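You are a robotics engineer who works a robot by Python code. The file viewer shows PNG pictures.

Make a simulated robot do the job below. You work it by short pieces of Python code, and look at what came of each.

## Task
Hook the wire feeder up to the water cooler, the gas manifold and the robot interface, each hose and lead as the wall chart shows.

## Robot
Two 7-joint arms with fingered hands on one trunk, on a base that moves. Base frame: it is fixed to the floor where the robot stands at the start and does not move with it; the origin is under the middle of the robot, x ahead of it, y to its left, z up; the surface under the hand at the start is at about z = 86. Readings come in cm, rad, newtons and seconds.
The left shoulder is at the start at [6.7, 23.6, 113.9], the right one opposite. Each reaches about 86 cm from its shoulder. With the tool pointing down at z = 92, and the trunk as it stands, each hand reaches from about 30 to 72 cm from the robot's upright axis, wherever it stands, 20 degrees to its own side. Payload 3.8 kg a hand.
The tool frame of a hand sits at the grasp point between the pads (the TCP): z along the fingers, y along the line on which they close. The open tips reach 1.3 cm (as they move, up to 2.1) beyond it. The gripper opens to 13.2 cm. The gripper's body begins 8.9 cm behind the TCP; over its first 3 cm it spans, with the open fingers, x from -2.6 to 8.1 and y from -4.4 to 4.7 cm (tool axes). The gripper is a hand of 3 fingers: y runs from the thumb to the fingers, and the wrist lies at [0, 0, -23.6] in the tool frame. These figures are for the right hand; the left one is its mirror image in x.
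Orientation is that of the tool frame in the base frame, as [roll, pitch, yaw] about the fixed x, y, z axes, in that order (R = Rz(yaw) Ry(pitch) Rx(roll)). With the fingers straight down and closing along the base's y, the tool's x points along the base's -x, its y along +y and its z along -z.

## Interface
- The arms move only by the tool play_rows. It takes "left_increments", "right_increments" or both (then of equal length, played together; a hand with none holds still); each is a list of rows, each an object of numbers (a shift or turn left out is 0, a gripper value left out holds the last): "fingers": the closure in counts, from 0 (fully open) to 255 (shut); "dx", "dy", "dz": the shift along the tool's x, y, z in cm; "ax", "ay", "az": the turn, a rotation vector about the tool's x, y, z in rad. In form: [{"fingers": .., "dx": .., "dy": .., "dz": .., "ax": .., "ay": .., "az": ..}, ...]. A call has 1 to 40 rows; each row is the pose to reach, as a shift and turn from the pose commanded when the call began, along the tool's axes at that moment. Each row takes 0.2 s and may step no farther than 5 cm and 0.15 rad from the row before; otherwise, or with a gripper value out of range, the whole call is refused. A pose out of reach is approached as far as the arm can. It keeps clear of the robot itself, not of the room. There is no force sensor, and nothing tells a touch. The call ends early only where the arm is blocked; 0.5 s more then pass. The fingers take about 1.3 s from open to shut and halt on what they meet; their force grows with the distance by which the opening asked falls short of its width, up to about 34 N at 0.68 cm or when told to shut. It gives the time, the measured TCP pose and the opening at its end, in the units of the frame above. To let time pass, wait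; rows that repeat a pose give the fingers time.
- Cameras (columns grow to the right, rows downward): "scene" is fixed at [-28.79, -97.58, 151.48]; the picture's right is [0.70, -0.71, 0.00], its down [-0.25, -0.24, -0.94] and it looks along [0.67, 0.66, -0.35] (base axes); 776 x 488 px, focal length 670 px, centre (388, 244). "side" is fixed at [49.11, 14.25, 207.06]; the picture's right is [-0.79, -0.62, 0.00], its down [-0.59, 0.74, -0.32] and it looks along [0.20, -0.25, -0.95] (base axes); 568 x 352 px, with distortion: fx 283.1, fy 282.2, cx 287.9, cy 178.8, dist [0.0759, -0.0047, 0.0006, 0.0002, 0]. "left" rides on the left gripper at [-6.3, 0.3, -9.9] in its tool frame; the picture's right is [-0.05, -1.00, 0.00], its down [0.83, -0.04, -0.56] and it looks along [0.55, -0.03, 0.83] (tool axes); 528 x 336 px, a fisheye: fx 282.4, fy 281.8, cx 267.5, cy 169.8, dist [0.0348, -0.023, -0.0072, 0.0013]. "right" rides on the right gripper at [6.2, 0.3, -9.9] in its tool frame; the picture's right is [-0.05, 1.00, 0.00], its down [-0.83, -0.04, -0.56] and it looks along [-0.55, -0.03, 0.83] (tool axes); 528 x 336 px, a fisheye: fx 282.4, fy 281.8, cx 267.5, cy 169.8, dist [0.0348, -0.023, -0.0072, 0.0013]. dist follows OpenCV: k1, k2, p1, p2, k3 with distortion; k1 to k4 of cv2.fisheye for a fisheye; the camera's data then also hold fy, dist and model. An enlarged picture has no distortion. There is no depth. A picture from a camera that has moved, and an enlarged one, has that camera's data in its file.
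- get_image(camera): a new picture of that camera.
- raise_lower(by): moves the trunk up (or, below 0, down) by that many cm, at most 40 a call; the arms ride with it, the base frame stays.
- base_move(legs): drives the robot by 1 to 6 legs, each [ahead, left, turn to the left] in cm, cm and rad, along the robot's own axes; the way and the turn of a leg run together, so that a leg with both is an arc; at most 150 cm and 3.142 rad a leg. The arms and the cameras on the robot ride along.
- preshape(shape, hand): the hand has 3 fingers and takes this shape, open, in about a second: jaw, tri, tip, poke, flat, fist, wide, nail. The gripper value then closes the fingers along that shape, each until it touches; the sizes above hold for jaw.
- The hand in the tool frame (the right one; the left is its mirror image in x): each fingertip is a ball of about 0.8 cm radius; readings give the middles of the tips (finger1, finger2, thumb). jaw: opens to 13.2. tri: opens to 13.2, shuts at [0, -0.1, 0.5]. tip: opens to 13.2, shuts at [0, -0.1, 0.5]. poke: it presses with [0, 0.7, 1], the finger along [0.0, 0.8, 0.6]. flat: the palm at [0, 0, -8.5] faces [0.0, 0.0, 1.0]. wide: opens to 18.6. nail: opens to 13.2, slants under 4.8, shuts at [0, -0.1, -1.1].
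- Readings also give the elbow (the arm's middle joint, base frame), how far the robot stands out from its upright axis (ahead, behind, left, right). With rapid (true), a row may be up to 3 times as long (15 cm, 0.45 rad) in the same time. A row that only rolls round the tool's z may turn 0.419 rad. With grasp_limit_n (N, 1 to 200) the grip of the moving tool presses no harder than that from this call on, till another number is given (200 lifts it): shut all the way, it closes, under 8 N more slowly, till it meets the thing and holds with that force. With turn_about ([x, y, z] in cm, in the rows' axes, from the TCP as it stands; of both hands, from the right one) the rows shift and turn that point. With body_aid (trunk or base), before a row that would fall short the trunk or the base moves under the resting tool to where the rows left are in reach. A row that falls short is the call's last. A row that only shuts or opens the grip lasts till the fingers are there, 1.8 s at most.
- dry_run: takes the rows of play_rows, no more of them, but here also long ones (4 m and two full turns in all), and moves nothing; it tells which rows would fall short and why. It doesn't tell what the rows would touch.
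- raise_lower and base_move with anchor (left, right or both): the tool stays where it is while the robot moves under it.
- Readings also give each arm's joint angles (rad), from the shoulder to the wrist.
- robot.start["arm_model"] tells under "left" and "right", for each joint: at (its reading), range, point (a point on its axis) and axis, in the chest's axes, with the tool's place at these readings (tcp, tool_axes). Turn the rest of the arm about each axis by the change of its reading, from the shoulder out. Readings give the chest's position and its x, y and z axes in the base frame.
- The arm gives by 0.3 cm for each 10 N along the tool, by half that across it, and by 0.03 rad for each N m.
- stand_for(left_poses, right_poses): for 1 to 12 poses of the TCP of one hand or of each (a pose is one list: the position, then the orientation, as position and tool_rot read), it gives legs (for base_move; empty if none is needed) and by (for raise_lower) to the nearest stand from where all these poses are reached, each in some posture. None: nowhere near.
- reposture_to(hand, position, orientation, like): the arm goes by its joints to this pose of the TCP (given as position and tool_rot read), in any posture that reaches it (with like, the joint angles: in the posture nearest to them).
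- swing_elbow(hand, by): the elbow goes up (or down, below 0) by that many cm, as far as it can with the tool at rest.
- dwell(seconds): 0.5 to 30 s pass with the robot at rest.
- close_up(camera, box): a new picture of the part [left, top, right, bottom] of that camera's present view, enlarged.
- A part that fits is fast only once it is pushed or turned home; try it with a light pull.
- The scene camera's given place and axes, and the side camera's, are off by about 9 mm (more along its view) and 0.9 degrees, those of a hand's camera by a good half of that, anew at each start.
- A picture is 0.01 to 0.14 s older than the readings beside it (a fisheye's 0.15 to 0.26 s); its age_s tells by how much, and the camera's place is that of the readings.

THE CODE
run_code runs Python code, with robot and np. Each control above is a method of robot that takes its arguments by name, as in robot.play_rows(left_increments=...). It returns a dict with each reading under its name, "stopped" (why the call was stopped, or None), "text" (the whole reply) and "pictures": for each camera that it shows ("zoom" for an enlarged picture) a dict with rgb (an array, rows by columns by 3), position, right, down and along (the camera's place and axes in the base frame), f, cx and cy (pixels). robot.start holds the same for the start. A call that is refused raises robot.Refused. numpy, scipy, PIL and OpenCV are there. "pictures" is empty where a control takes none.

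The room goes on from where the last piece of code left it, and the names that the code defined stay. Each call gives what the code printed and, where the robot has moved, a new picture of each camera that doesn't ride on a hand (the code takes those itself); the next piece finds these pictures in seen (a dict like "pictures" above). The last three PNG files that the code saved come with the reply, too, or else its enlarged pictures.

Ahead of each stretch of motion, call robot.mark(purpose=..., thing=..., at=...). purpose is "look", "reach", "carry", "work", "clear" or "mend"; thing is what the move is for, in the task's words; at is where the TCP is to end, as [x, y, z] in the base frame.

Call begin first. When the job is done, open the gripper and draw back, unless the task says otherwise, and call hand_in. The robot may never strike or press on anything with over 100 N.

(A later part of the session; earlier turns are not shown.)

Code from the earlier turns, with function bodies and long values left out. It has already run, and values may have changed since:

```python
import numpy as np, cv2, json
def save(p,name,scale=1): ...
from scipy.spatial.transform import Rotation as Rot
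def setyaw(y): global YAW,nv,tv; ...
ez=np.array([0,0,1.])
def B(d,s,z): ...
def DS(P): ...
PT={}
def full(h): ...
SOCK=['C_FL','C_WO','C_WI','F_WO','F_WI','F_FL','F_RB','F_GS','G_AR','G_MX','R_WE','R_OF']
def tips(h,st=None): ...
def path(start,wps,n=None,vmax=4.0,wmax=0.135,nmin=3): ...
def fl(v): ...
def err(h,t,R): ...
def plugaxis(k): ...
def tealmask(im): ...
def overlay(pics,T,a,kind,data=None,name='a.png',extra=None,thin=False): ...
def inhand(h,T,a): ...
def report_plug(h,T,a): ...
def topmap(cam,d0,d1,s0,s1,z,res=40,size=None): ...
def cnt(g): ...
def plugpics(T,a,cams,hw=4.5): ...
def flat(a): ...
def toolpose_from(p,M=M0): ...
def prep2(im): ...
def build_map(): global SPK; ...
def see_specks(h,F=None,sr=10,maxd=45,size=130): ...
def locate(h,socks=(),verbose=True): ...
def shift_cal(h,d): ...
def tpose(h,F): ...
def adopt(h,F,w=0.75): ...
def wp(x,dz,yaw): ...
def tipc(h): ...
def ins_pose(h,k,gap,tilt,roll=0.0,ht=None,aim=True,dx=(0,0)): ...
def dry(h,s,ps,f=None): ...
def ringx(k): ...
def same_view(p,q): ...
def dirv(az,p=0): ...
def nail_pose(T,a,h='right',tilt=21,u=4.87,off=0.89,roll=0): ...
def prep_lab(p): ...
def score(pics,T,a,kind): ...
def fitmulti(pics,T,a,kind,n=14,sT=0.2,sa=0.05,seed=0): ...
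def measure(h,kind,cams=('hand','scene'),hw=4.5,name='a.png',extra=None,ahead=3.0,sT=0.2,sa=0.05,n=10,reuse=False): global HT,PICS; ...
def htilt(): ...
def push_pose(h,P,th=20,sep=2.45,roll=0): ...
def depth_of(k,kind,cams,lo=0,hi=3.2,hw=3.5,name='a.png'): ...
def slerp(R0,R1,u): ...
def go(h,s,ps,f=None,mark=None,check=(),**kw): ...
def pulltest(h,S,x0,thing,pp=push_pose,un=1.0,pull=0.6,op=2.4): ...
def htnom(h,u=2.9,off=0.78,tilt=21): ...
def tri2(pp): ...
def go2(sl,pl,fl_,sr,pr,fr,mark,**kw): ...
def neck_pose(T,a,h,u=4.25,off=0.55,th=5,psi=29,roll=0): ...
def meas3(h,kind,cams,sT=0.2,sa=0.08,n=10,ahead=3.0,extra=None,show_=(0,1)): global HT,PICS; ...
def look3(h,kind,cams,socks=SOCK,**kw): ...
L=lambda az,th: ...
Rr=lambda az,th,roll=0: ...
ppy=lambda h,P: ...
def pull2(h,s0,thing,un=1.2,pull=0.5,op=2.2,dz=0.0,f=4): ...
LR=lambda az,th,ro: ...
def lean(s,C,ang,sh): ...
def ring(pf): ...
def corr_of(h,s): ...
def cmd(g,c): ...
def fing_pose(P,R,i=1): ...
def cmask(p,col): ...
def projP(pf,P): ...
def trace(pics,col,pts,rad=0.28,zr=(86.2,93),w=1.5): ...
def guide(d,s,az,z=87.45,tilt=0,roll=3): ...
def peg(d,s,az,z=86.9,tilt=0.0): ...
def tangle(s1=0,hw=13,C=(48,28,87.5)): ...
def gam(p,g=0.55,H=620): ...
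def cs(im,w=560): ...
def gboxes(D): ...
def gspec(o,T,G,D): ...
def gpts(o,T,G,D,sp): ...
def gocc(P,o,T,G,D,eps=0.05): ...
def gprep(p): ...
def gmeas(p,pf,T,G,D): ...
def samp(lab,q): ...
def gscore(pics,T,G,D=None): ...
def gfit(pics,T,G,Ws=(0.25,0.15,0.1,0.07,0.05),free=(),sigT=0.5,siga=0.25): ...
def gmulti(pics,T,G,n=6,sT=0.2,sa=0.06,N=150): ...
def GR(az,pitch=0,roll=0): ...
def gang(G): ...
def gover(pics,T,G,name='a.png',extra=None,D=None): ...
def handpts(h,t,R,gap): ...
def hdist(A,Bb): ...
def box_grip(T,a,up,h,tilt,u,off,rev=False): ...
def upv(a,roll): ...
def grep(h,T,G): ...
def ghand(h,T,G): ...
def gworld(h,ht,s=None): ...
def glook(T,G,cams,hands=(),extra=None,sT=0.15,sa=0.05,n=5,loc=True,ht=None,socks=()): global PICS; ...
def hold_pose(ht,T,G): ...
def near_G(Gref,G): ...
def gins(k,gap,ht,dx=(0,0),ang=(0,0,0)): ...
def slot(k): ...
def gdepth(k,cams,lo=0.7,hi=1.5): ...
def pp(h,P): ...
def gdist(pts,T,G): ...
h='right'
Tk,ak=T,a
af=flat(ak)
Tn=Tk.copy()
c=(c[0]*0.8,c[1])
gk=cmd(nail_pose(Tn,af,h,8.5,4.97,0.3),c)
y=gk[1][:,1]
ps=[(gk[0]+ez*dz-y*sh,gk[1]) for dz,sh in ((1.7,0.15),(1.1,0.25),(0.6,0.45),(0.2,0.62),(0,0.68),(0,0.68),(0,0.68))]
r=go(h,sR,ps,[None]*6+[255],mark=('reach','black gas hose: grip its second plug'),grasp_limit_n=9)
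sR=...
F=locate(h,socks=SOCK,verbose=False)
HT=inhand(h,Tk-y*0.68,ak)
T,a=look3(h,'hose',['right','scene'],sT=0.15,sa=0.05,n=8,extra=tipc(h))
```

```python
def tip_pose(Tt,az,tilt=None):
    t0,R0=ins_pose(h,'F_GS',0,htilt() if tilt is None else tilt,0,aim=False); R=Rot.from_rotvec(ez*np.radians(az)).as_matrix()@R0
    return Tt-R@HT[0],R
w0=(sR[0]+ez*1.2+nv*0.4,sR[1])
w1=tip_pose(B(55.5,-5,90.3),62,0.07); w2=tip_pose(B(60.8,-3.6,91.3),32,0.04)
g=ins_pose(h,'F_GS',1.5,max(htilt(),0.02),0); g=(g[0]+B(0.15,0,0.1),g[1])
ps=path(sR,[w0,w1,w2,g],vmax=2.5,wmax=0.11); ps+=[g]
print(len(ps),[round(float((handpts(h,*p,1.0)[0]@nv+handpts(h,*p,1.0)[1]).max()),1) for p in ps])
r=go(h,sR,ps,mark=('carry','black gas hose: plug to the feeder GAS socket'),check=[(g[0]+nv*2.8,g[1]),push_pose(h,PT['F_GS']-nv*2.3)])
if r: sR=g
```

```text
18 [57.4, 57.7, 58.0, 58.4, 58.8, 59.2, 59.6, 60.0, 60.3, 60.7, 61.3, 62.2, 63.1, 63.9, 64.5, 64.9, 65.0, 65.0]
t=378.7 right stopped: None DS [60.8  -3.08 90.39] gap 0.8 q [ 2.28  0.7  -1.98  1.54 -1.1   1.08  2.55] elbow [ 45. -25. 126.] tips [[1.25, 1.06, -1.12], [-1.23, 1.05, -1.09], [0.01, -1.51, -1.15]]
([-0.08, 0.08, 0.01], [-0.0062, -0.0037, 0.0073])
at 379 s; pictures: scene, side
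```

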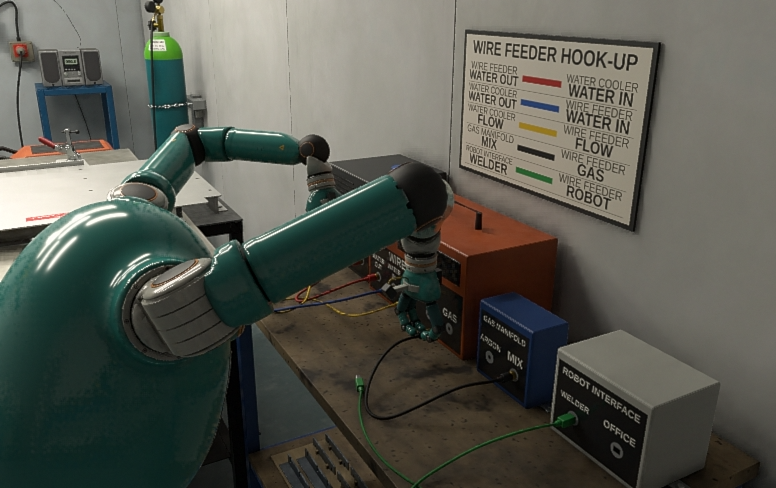

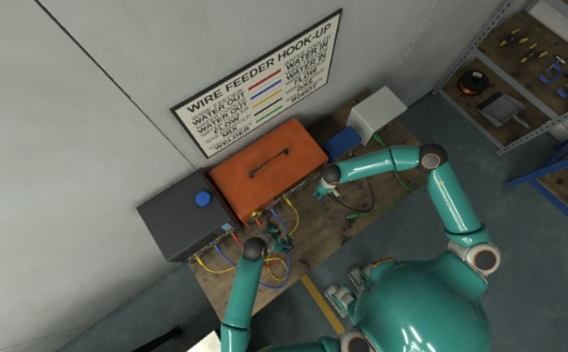

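```python
S=PT['F_GS']
T,a=look3(h,'hose',['right','left','scene'],extra=ringx('F_GS'),sT=0.15,sa=0.04)
print('to socket',DS(S-T).round(2),err(h,*sR))
```

```text
picture - reading [ 0.05 -0.07 -0.01] [ 0.0027 -0.0038  0.0064]
scores [174, 173, 172, 172, 172, 172] spread [0.0, 0.13, 0.13, 0.14, 0.14, 0.14]
tip [65.92 -3.12 91.22] az 2.0 pitch 1.6 | in hand [-5.07 -0.56 -0.72] tilt -0.3 yaw -4.3
   finger u 6.43 lateral 1.13 above 0.44   finger u 3.95 lateral 1.31 above 0.39   finger u 5.00 lateral -1.33 above 0.46
to socket [ 1.41 -0.24 -0.26] ([-0.04, 0.03, 0.01], [-0.0062, -0.0037, 0.0073])
at 379 s; pictures: a.png
```

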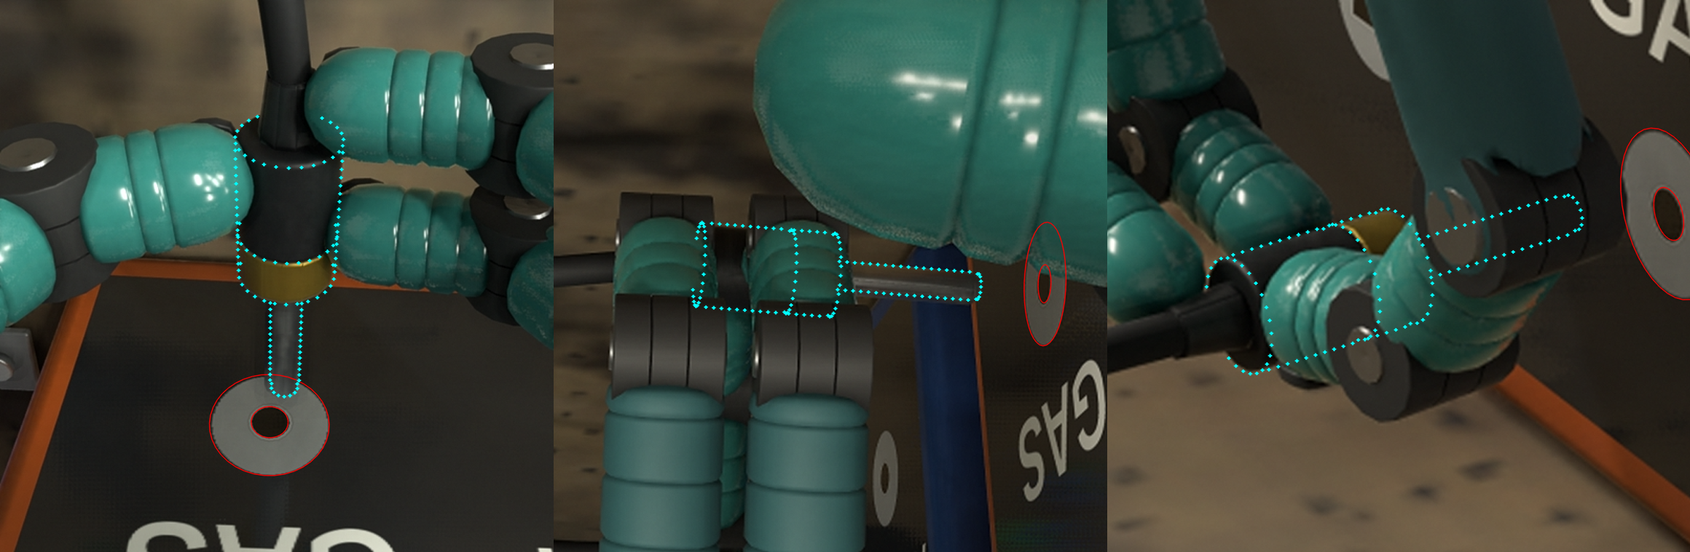

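```python
c=corr_of(h,sR); g=cmd(ins_pose(h,'F_GS',0.3,0.015,0),c)
print(DS(g[0])-DS(sR[0]), Rot.from_matrix(g[1]@sR[1].T).as_rotvec())
ps=path(sR,[g],n=3); r=go(h,sR,ps,mark=('carry','black gas hose: plug to the feeder GAS socket'))
if r: sR=ps[-1]
```

```text
[ 1.10678796 -0.0564996  -0.21703493] [ 0.00796417  0.006804   -0.03461808]
t=379.7 right stopped: None DS [62.07 -3.12 90.15] gap 0.8 q [ 2.25  0.69 -1.97  1.48 -1.08  1.1   2.53] elbow [ 45. -25. 126.] tips [[1.25, 1.06, -1.12], [-1.23, 1.05, -1.09], [0.01, -1.51, -1.15]]
([0.09, 0.1, -0.01], [-0.0071, 0.0003, 0.0041])
at 380 s; pictures: scene, side
```

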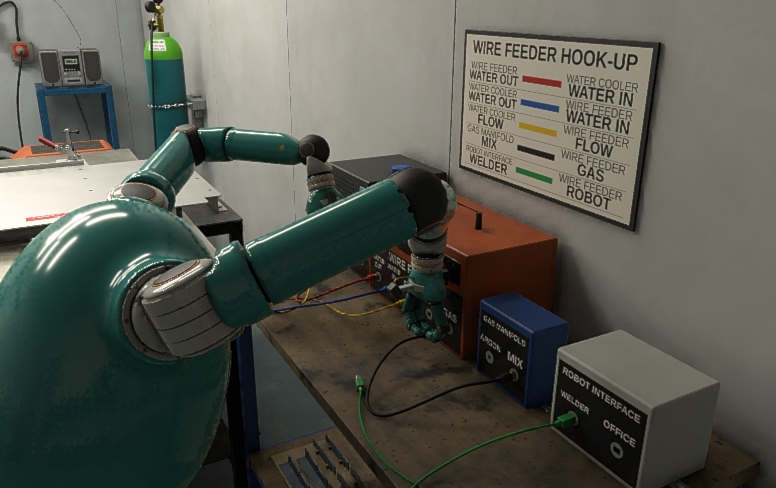

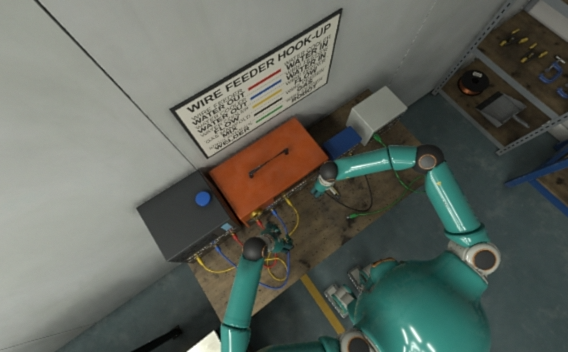

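```python
T,a=look3(h,'hose',['right','left'],extra=ringx('F_GS'),sT=0.1,sa=0.03)
print('to socket',DS(S-T).round(2),err(h,*sR))
```

```text
picture - reading [-0.08  0.02 -0.01] [-0.0008 -0.002   0.0019]
scores [112, 110, 109, 108, 108, 107] spread [0.0, 0.0, 0.04, 0.16, 0.14, 0.12]
tip [67.06 -3.3  90.98] az -0.7 pitch 2.4 | in hand [-5.03 -0.57 -0.79] tilt -1.8 yaw -4.9
   finger u 6.39 lateral 1.08 above 0.53   finger u 3.92 lateral 1.28 above 0.42   finger u 4.93 lateral -1.36 above 0.52
to socket [ 0.27 -0.06 -0.01] ([0.03, 0.12, -0.02], [-0.0071, 0.0003, 0.0041])
at 380 s; pictures: a.png
```

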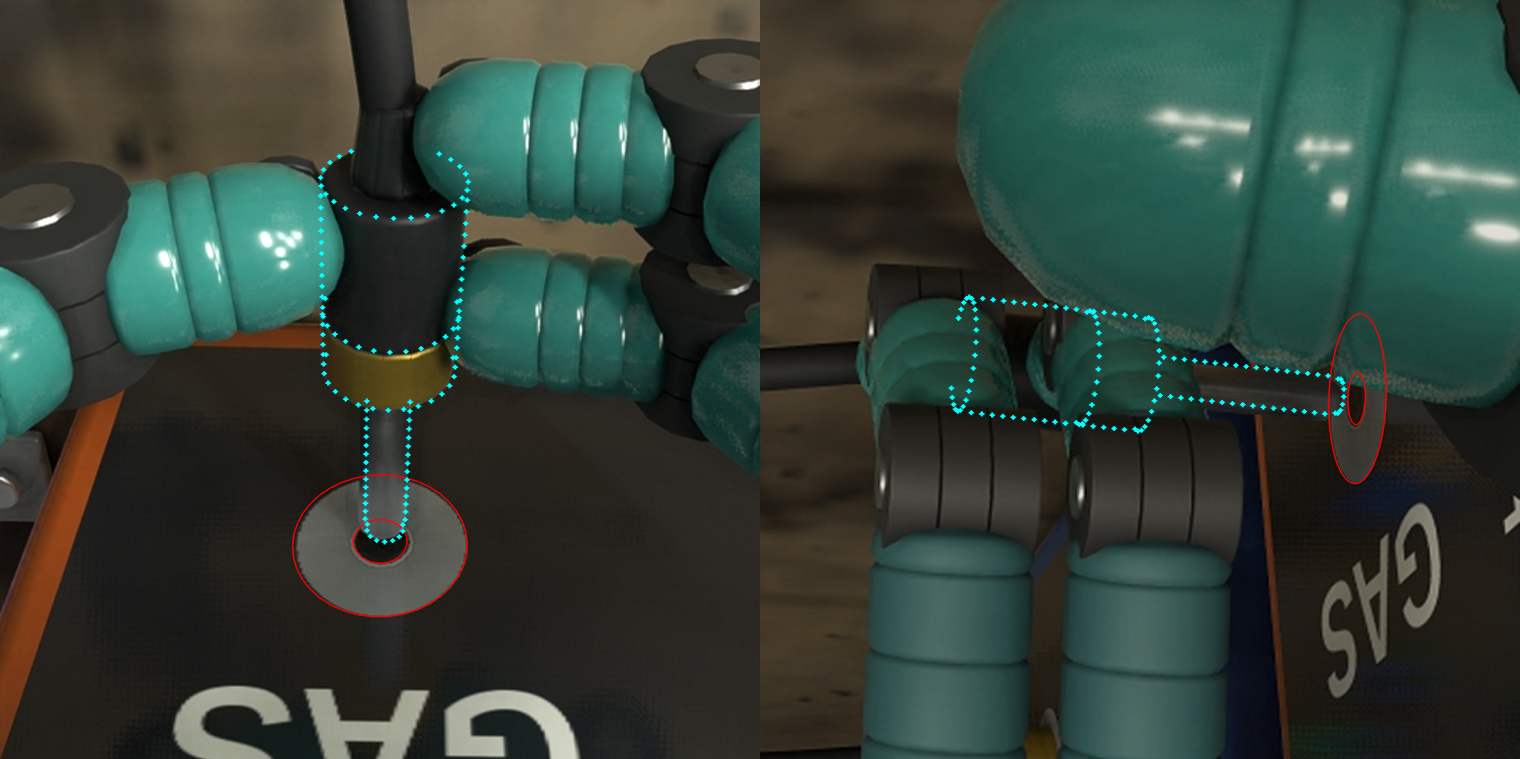

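```python
ps=[(sR[0]+nv*x-tv*0.05*min(1,x/0.3),sR[1]) for x in (0.15,0.35,0.6,0.9,1.2,1.45,1.58)]
r=go(h,sR,ps,mark=('work','black gas hose: slide the plug into the feeder GAS socket'))
if r: sR=ps[-1]
```

```text
t=381.4 right stopped: None DS [63.37 -3.19 90.09] gap 0.79 q [ 2.23  0.67 -1.96  1.41 -1.07  1.12  2.49] elbow [ 46. -25. 125.] tips [[1.15, 0.93, -1.15], [-1.23, 1.05, -1.09], [0.01, -1.51, -1.15]]
([-0.19, 0.08, -0.07], [-0.0071, 0.0003, 0.0041])
at 381 s; pictures: scene, side
```

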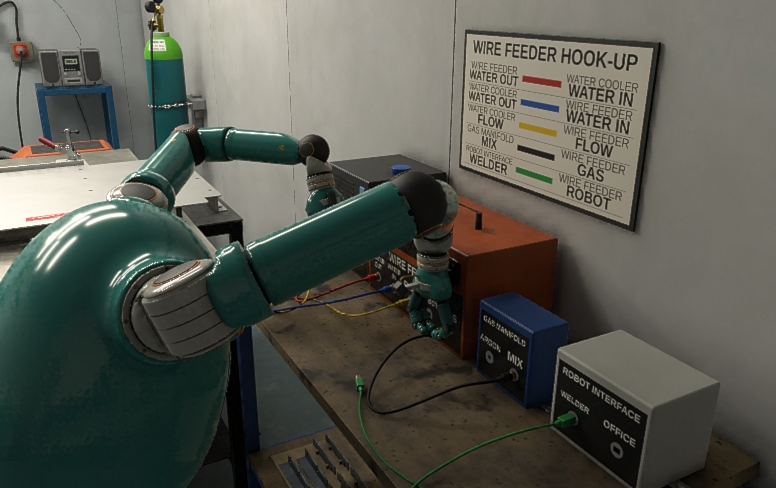

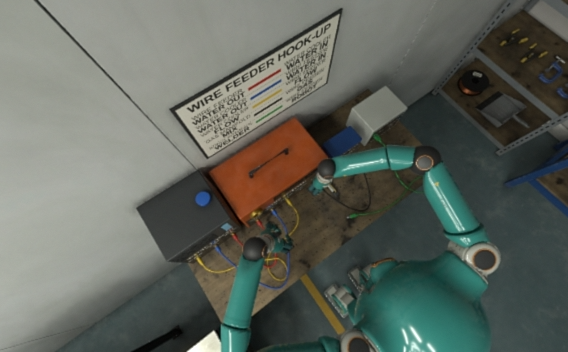

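```python
F=locate(h,socks=SOCK,verbose=False); adopt(h,F); locate('left',verbose=False)
x=depth_of('F_GS','hose',['right','left'],0.3,1.8)
print(err(h,*sR),[DS(x-S).round(2) for x in tips(h)])
```

```text
picture - reading [-0.1   0.07  0.03] [-0.     -0.0022 -0.0005]
right depth 0.82 score 56
left depth 1.22 score 21
depth 0.82 of 2.87
([-0.27, 0.14, -0.05], [-0.0071, 0.0003, 0.0041]) [array([-5.27,  1.07,  0.28]), array([-2.9 ,  1.36,  0.25]), array([-3.95, -1.28,  0.29])]
at 381 s; pictures: a.png
```

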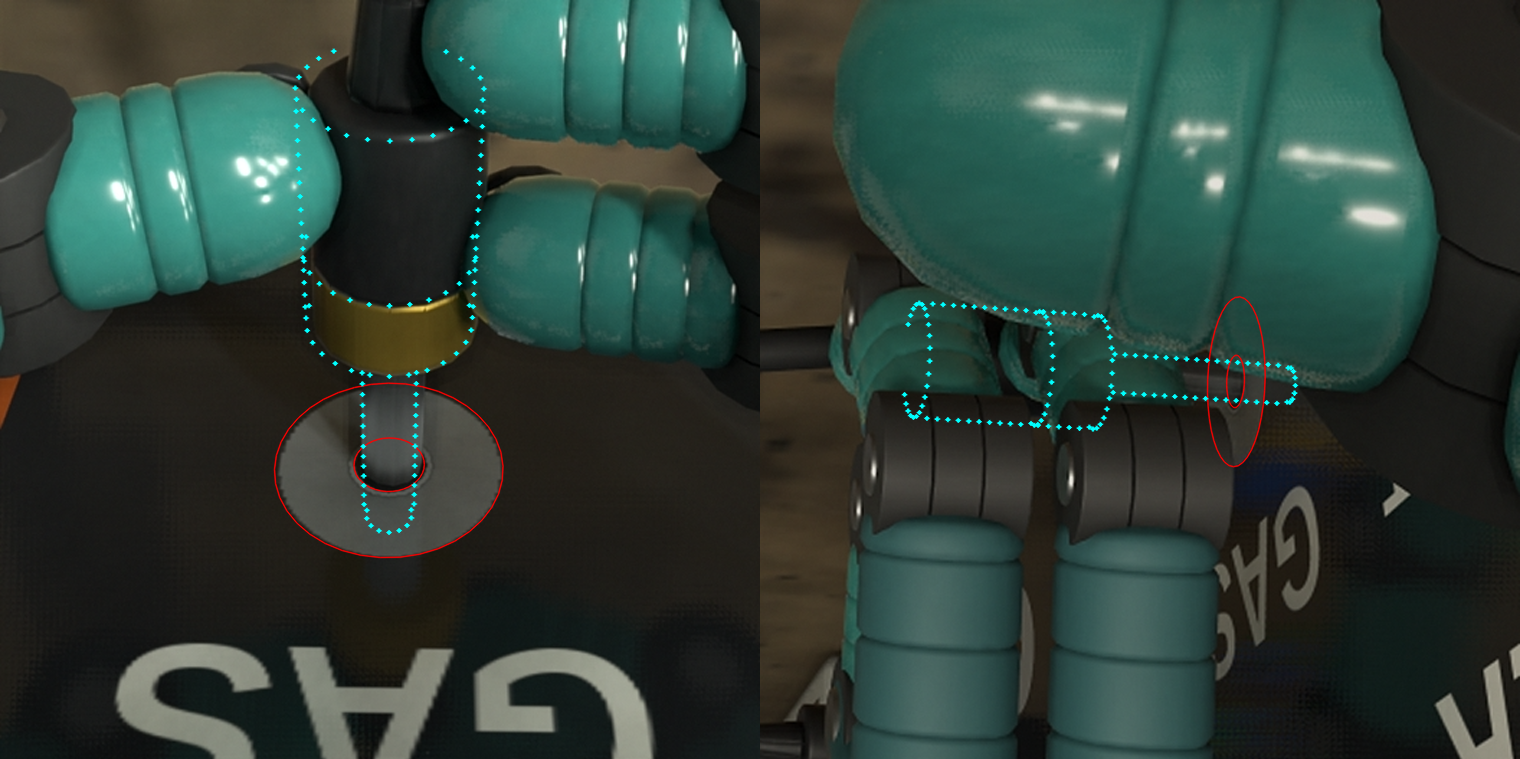

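```python
ps=[(sR[0]+nv*x-tv*0.04,sR[1]) for x in (0.18,0.32)]
r=go(h,sR,ps)
if r: sR=ps[-1]
```

```text
t=382.2 right stopped: None DS [63.58 -3.17 90.15] gap 0.78 q [ 2.23  0.66 -1.96  1.39 -1.06  1.13  2.48] elbow [ 46. -25. 125.] tips [[1.21, 0.82, -1.18], [-1.23, 1.05, -1.09], [0.01, -1.51, -1.15]]
([-0.3, 0.14, -0.01], [-0.005, 0.0014, 0.0042])
at 382 s; pictures: scene, side
```

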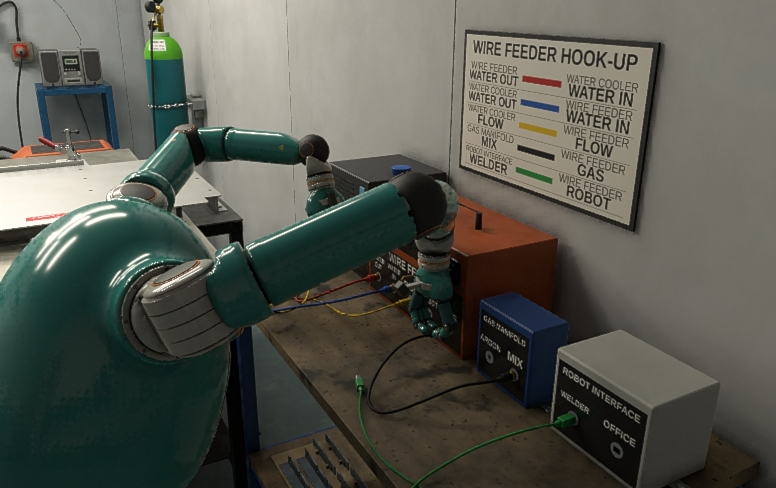

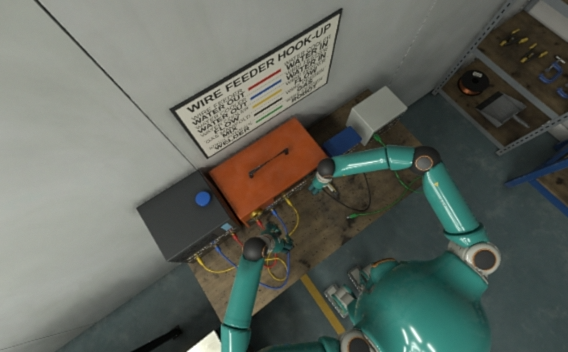

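```python
F=locate(h,socks=SOCK,verbose=False); adopt(h,F)
x=depth_of('F_GS','hose',['right'],0.3,1.6)
print(err(h,*sR),[DS(x-S).round(2) for x in tips(h)])
```

```text
picture - reading [-0.06  0.06 -0.01] [-0.0024 -0.0007 -0.0012]
right depth 0.90 score 51
depth 0.90 of 2.87
([-0.34, 0.19, -0.02], [-0.005, 0.0014, 0.0042]) [array([-5.07,  0.97,  0.34]), array([-2.65,  1.37,  0.27]), array([-3.7 , -1.27,  0.32])]
at 382 s; pictures: a.png
```

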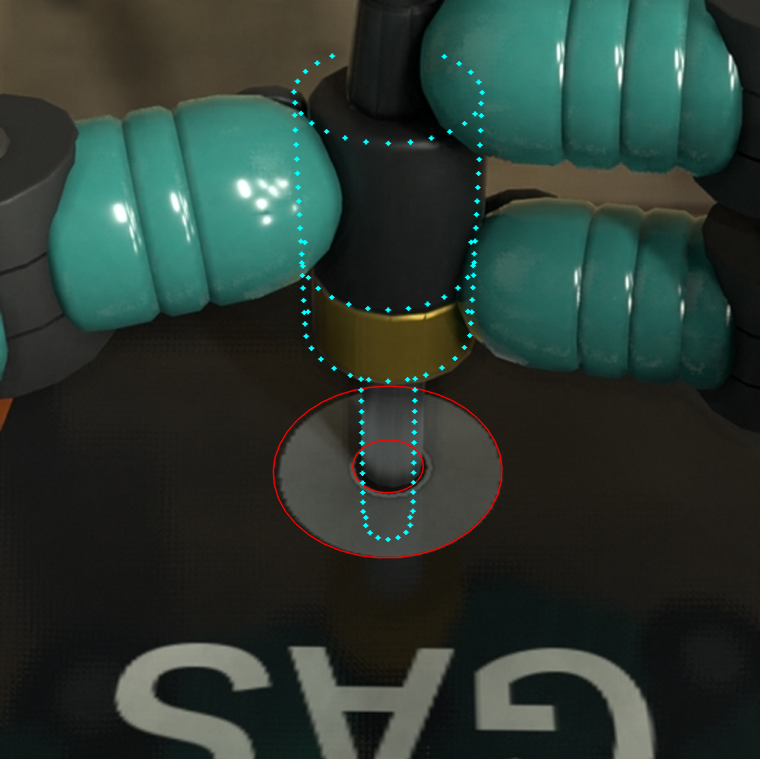

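```python
cc=B(0.12,-0.06,0.17)
def pp(h,P): t,R=push_pose(h,P); return t+cc,R
s1=(sR[0]-nv*0.3-tv*0.05,sR[1])
g=pp(h,S+nv*(0.92-6.55))
ps=[s1,s1]+path(s1,[g],n=6)+[g]
r=go(h,sR,ps,[None,cnt(2.4)]+[cnt(2.4)]*7,mark=('reach','black plug: fingertips behind it'),check=[pp(h,S-nv*2.3)],grasp_limit_n=25)
if r: sR=g
```

```text
t=384.8 right stopped: None DS [61.59 -3.58 89.92] gap 2.52 q [ 2.38  0.72 -2.12  1.84 -1.57  0.83  2.62] elbow [ 44. -26. 130.] tips [[1.18, 2.02, -1.07], [-1.27, 2.15, -1.09], [0.09, -2.05, -1.23]]
([-0.11, 0.11, 0.03], [0.0017, -0.005, 0.0055])
at 385 s; pictures: scene, side
```

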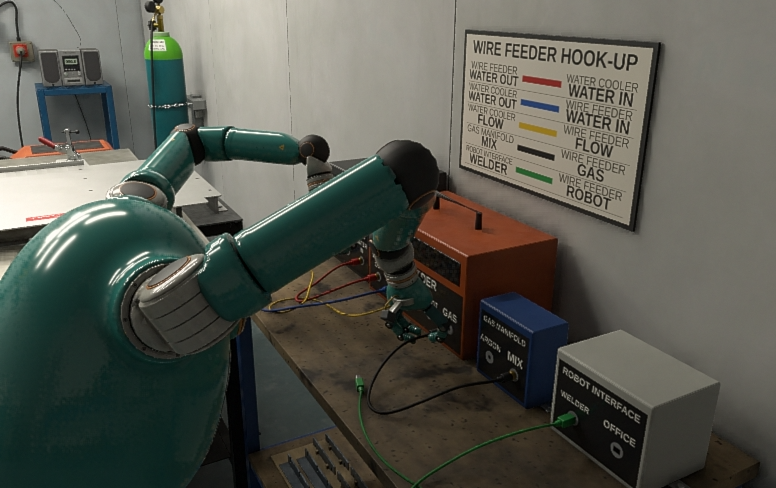

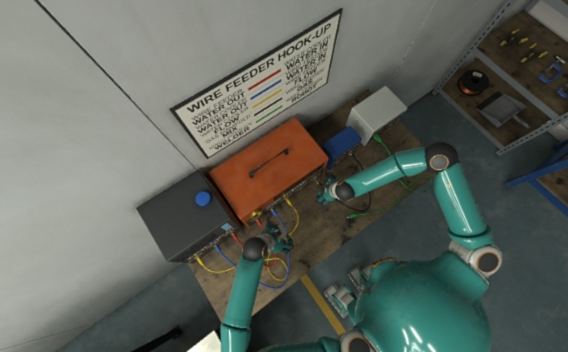

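```python
HT=inhand(h,S+nv*0.92,nv); T,a=look3(h,'hose',['right','left','scene'],sT=0.12,sa=0.04,n=6,extra=tipc(h))
print('to socket',DS(S-T).round(2),err(h,*sR),[DS(x-S).round(2) for x in tips(h)])
```

```text
picture - reading [-0.01 -0.05 -0.01] [-0.0001  0.0066 -0.0072]
scores [209, 208, 206, 205, 205, 203] spread [0.0, 0.08, 0.05, 0.09, 0.08, 0.11]
tip [68.4  -3.29 90.94] az 1.3 pitch 1.1 | in hand [-6.03 -3.05  1.4 ] tilt 21.5 yaw -26.6
   finger u 9.08 lateral 1.01 above -0.51   finger u 7.10 lateral 2.02 above 0.16   finger u 6.40 lateral -1.86 above 0.53
to socket [-1.07 -0.07  0.03] ([-0.12, 0.07, 0.02], [0.0017, -0.005, 0.0055]) [array([-8.02,  0.92, -0.75]), array([-6.09,  2.24, -0.01]), array([-5.3 , -2.09,  0.41])]
at 385 s; pictures: a.png
```

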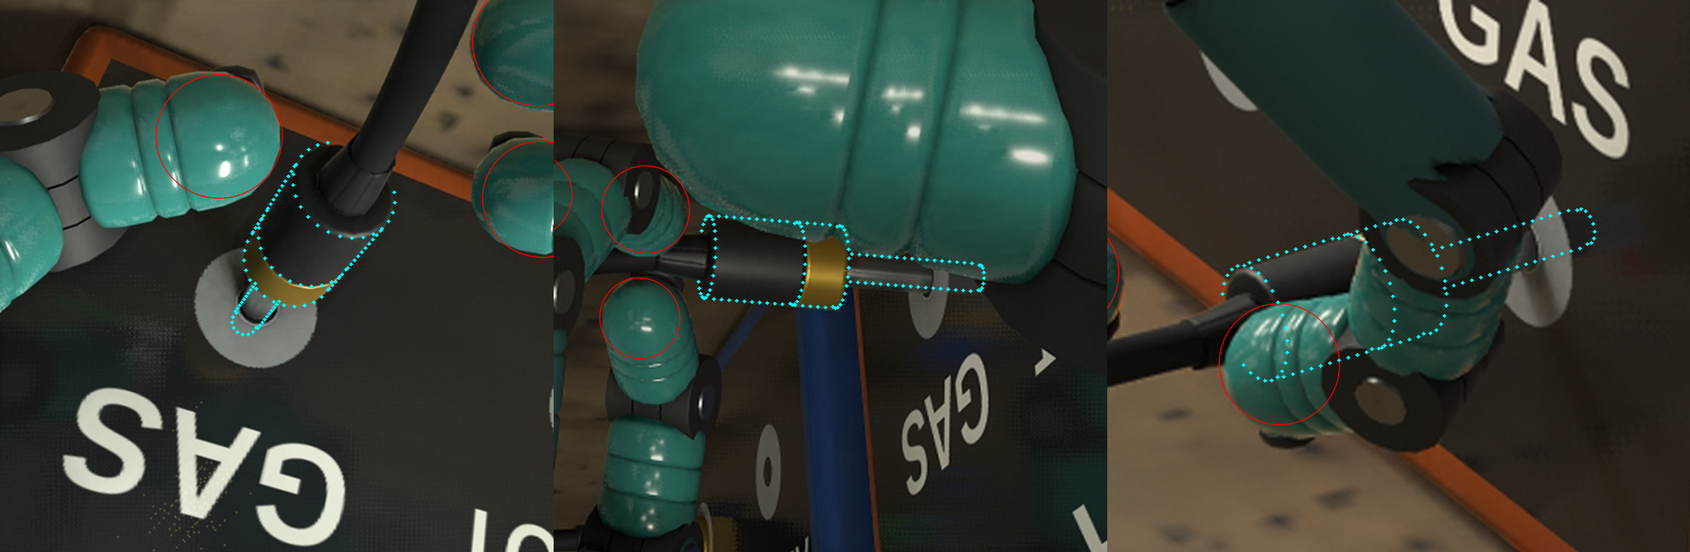

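```python
cc=B(0.15,-0.12,0.12)
g=pp(h,S+nv*(1.0-6.55))
ps=[g,g]+[pp(h,S+nv*x) for x in (-5.15,-4.7,-4.2,-3.7,-3.2,-2.8,-2.5,-2.35,-2.35,-2.35)]
r=go(h,sR,ps,[cnt(0.5)]*len(ps),mark=('work','black gas hose: push plug home in feeder GAS'),grasp_limit_n=25)
if r: sR=ps[-1]
```

```text
t=387.3 right stopped: None DS [64.29 -3.53 89.77] gap 0.38 q [ 2.34  0.71 -2.1   1.72 -1.52  0.84  2.51] elbow [ 44. -26. 129.] tips [[1.21, 0.88, -0.99], [-1.19, 0.94, -1.19], [0.07, -0.89, -1.36]]
([-0.72, 0.22, -0.07], [0.0018, -0.0015, 0.0061])
at 387 s; pictures: scene, side
```

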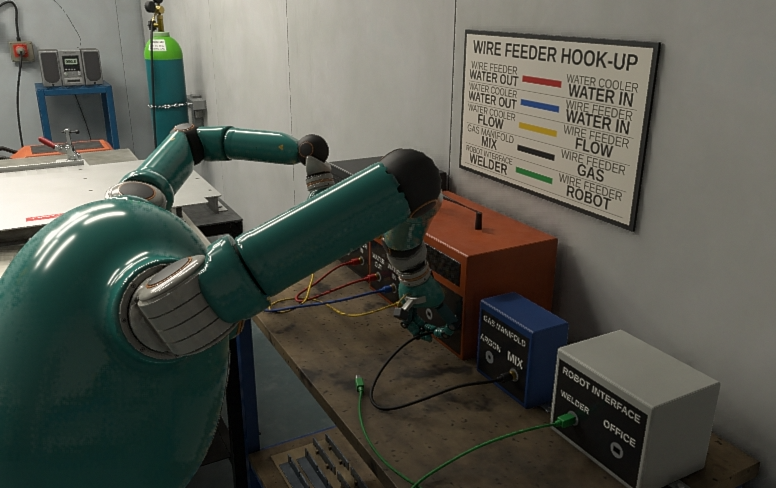

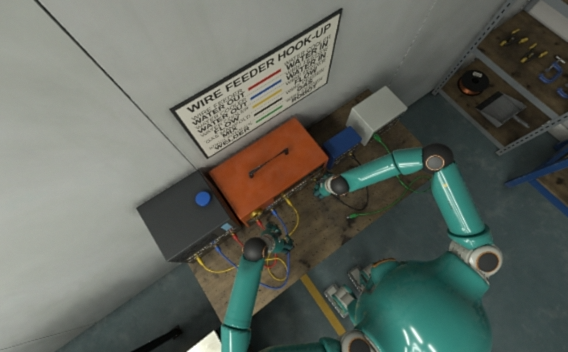

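```python
F=locate('right',socks=SOCK); adopt('right',F); locate('left')
x=depth_of('F_GS','hose',['right','left'],lo=1.5,hi=3.2); print(err(h,*sR),[DS(x-S).round(2) for x in tips(h)])
```

```text
located right specks 35 socks 0 inliers 29 med 0.88 corr [-0.0194, 0.0941, -0.0484, -0.0025, -0.0011, -0.0011]
picture - reading [-0.12 -0.06 -0.02] [-0.0028 -0.0032 -0.0012]
located left specks 82 socks 0 inliers 79 med 0.44 corr [-0.2095, -0.0658, -0.0258, 0.0006, 0.0013, -0.0021]
right depth 2.94 score 62
left depth 2.88 score 47
depth 2.90 of 2.87
([-0.81, 0.17, -0.09], [0.0018, -0.0015, 0.0061]) [array([-4.86, -0.06, -0.79]), array([-3.  ,  1.18,  0.11]), array([-3.24, -1.03,  0.19])]
at 387 s; pictures: a.png
```

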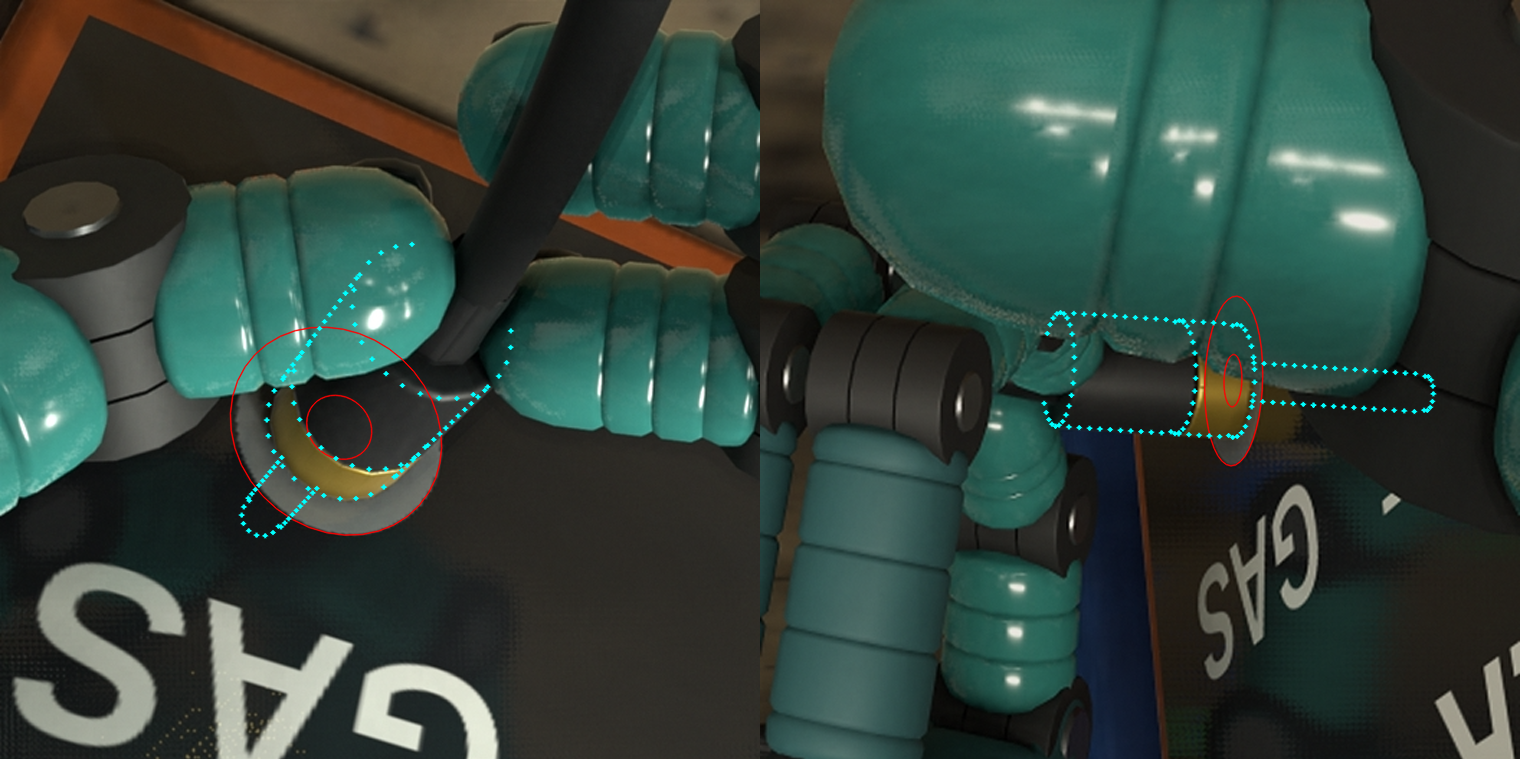

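```python
pulltest(h,S,-2.35,'black gas hose in feeder GAS',pp=pp,un=0.9,pull=0.6,op=2.6)
sR=pp(h,S+nv*(-2.35-0.9-0.6))
```

```text
t=389.0 right stopped: None DS [63.63 -3.54 89.81] gap 0.13 q [ 2.35  0.72 -2.1   1.76 -1.54  0.84  2.54] elbow [ 44. -26. 129.] tips [[1.23, 0.76, -1.02], [-1.19, 0.81, -1.02], [0.02, -1.03, -1.2]]
([0.12, 0.21, -0.03], [0.0022, -0.0059, 0.0035])
t=390.1 right stopped: None DS [63.37 -3.62 89.91] gap 2.44 q [ 2.35  0.72 -2.1   1.76 -1.54  0.84  2.55] elbow [ 44. -26. 129.] tips [[1.18, 2.17, -1.14], [-1.21, 2.15, -1.04], [-0.05, -2.41, -1.13]]
([-0.14, 0.13, 0.07], [0.0028, -0.0032, 0.0041])
at 390 s; pictures: scene, side
```

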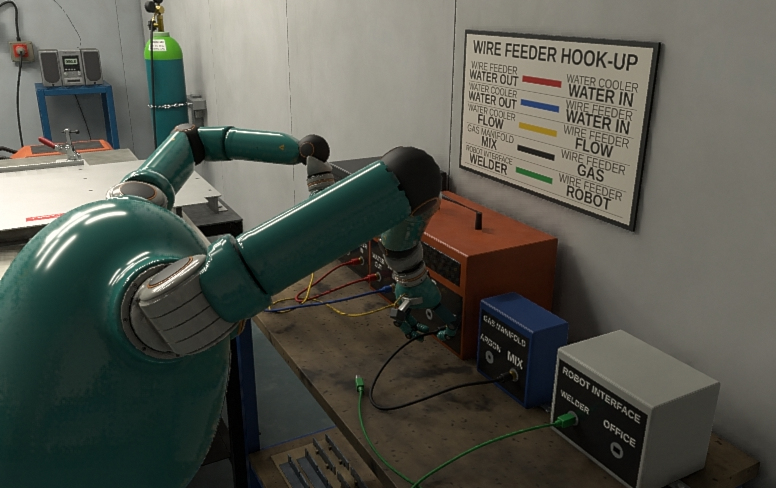

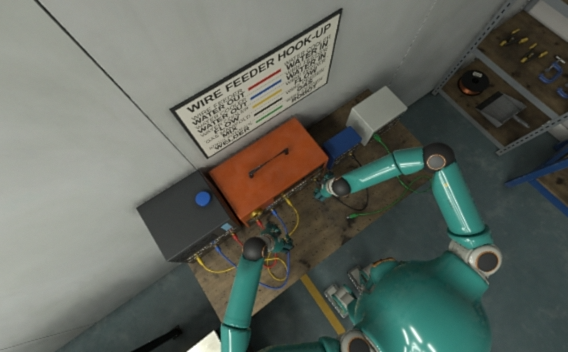

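```python
F=locate('right',socks=SOCK); adopt('right',F); locate('left')
x=depth_of('F_GS','hose',['right','left'],lo=1.5,hi=3.2); print(err(h,*sR),[DS(x-S).round(2) for x in tips(h)])
save(topmap('scene',68,34,14,-40,86.6,res=24),'b.png')
save(topmap('side',68,32,14,-50,86.6,res=22),'c.png')
```

```text
located right specks 32 socks 1 inliers 29 med 1.10 corr [-0.1738, 0.0974, -0.0505, -0.001, -0.0009, 0.001]
picture - reading [ 0.11  0.   -0.15] [-0.0022  0.0005 -0.0001]
located left specks 79 socks 0 inliers 76 med 0.40 corr [-0.123, -0.0194, 0.078, 0.0002, 0.0004, -0.0005]
right depth 2.98 score 90
left depth 2.88 score 53
depth 2.92 of 2.87
([-0.06, 0.13, -0.04], [0.0028, -0.0032, 0.0041]) [array([-6.24,  1.04, -0.82]), array([-4.24,  2.2 , -0.18]), array([-3.11, -2.34,  0.31])]
at 390 s; pictures: a.png, b.png, c.png
```

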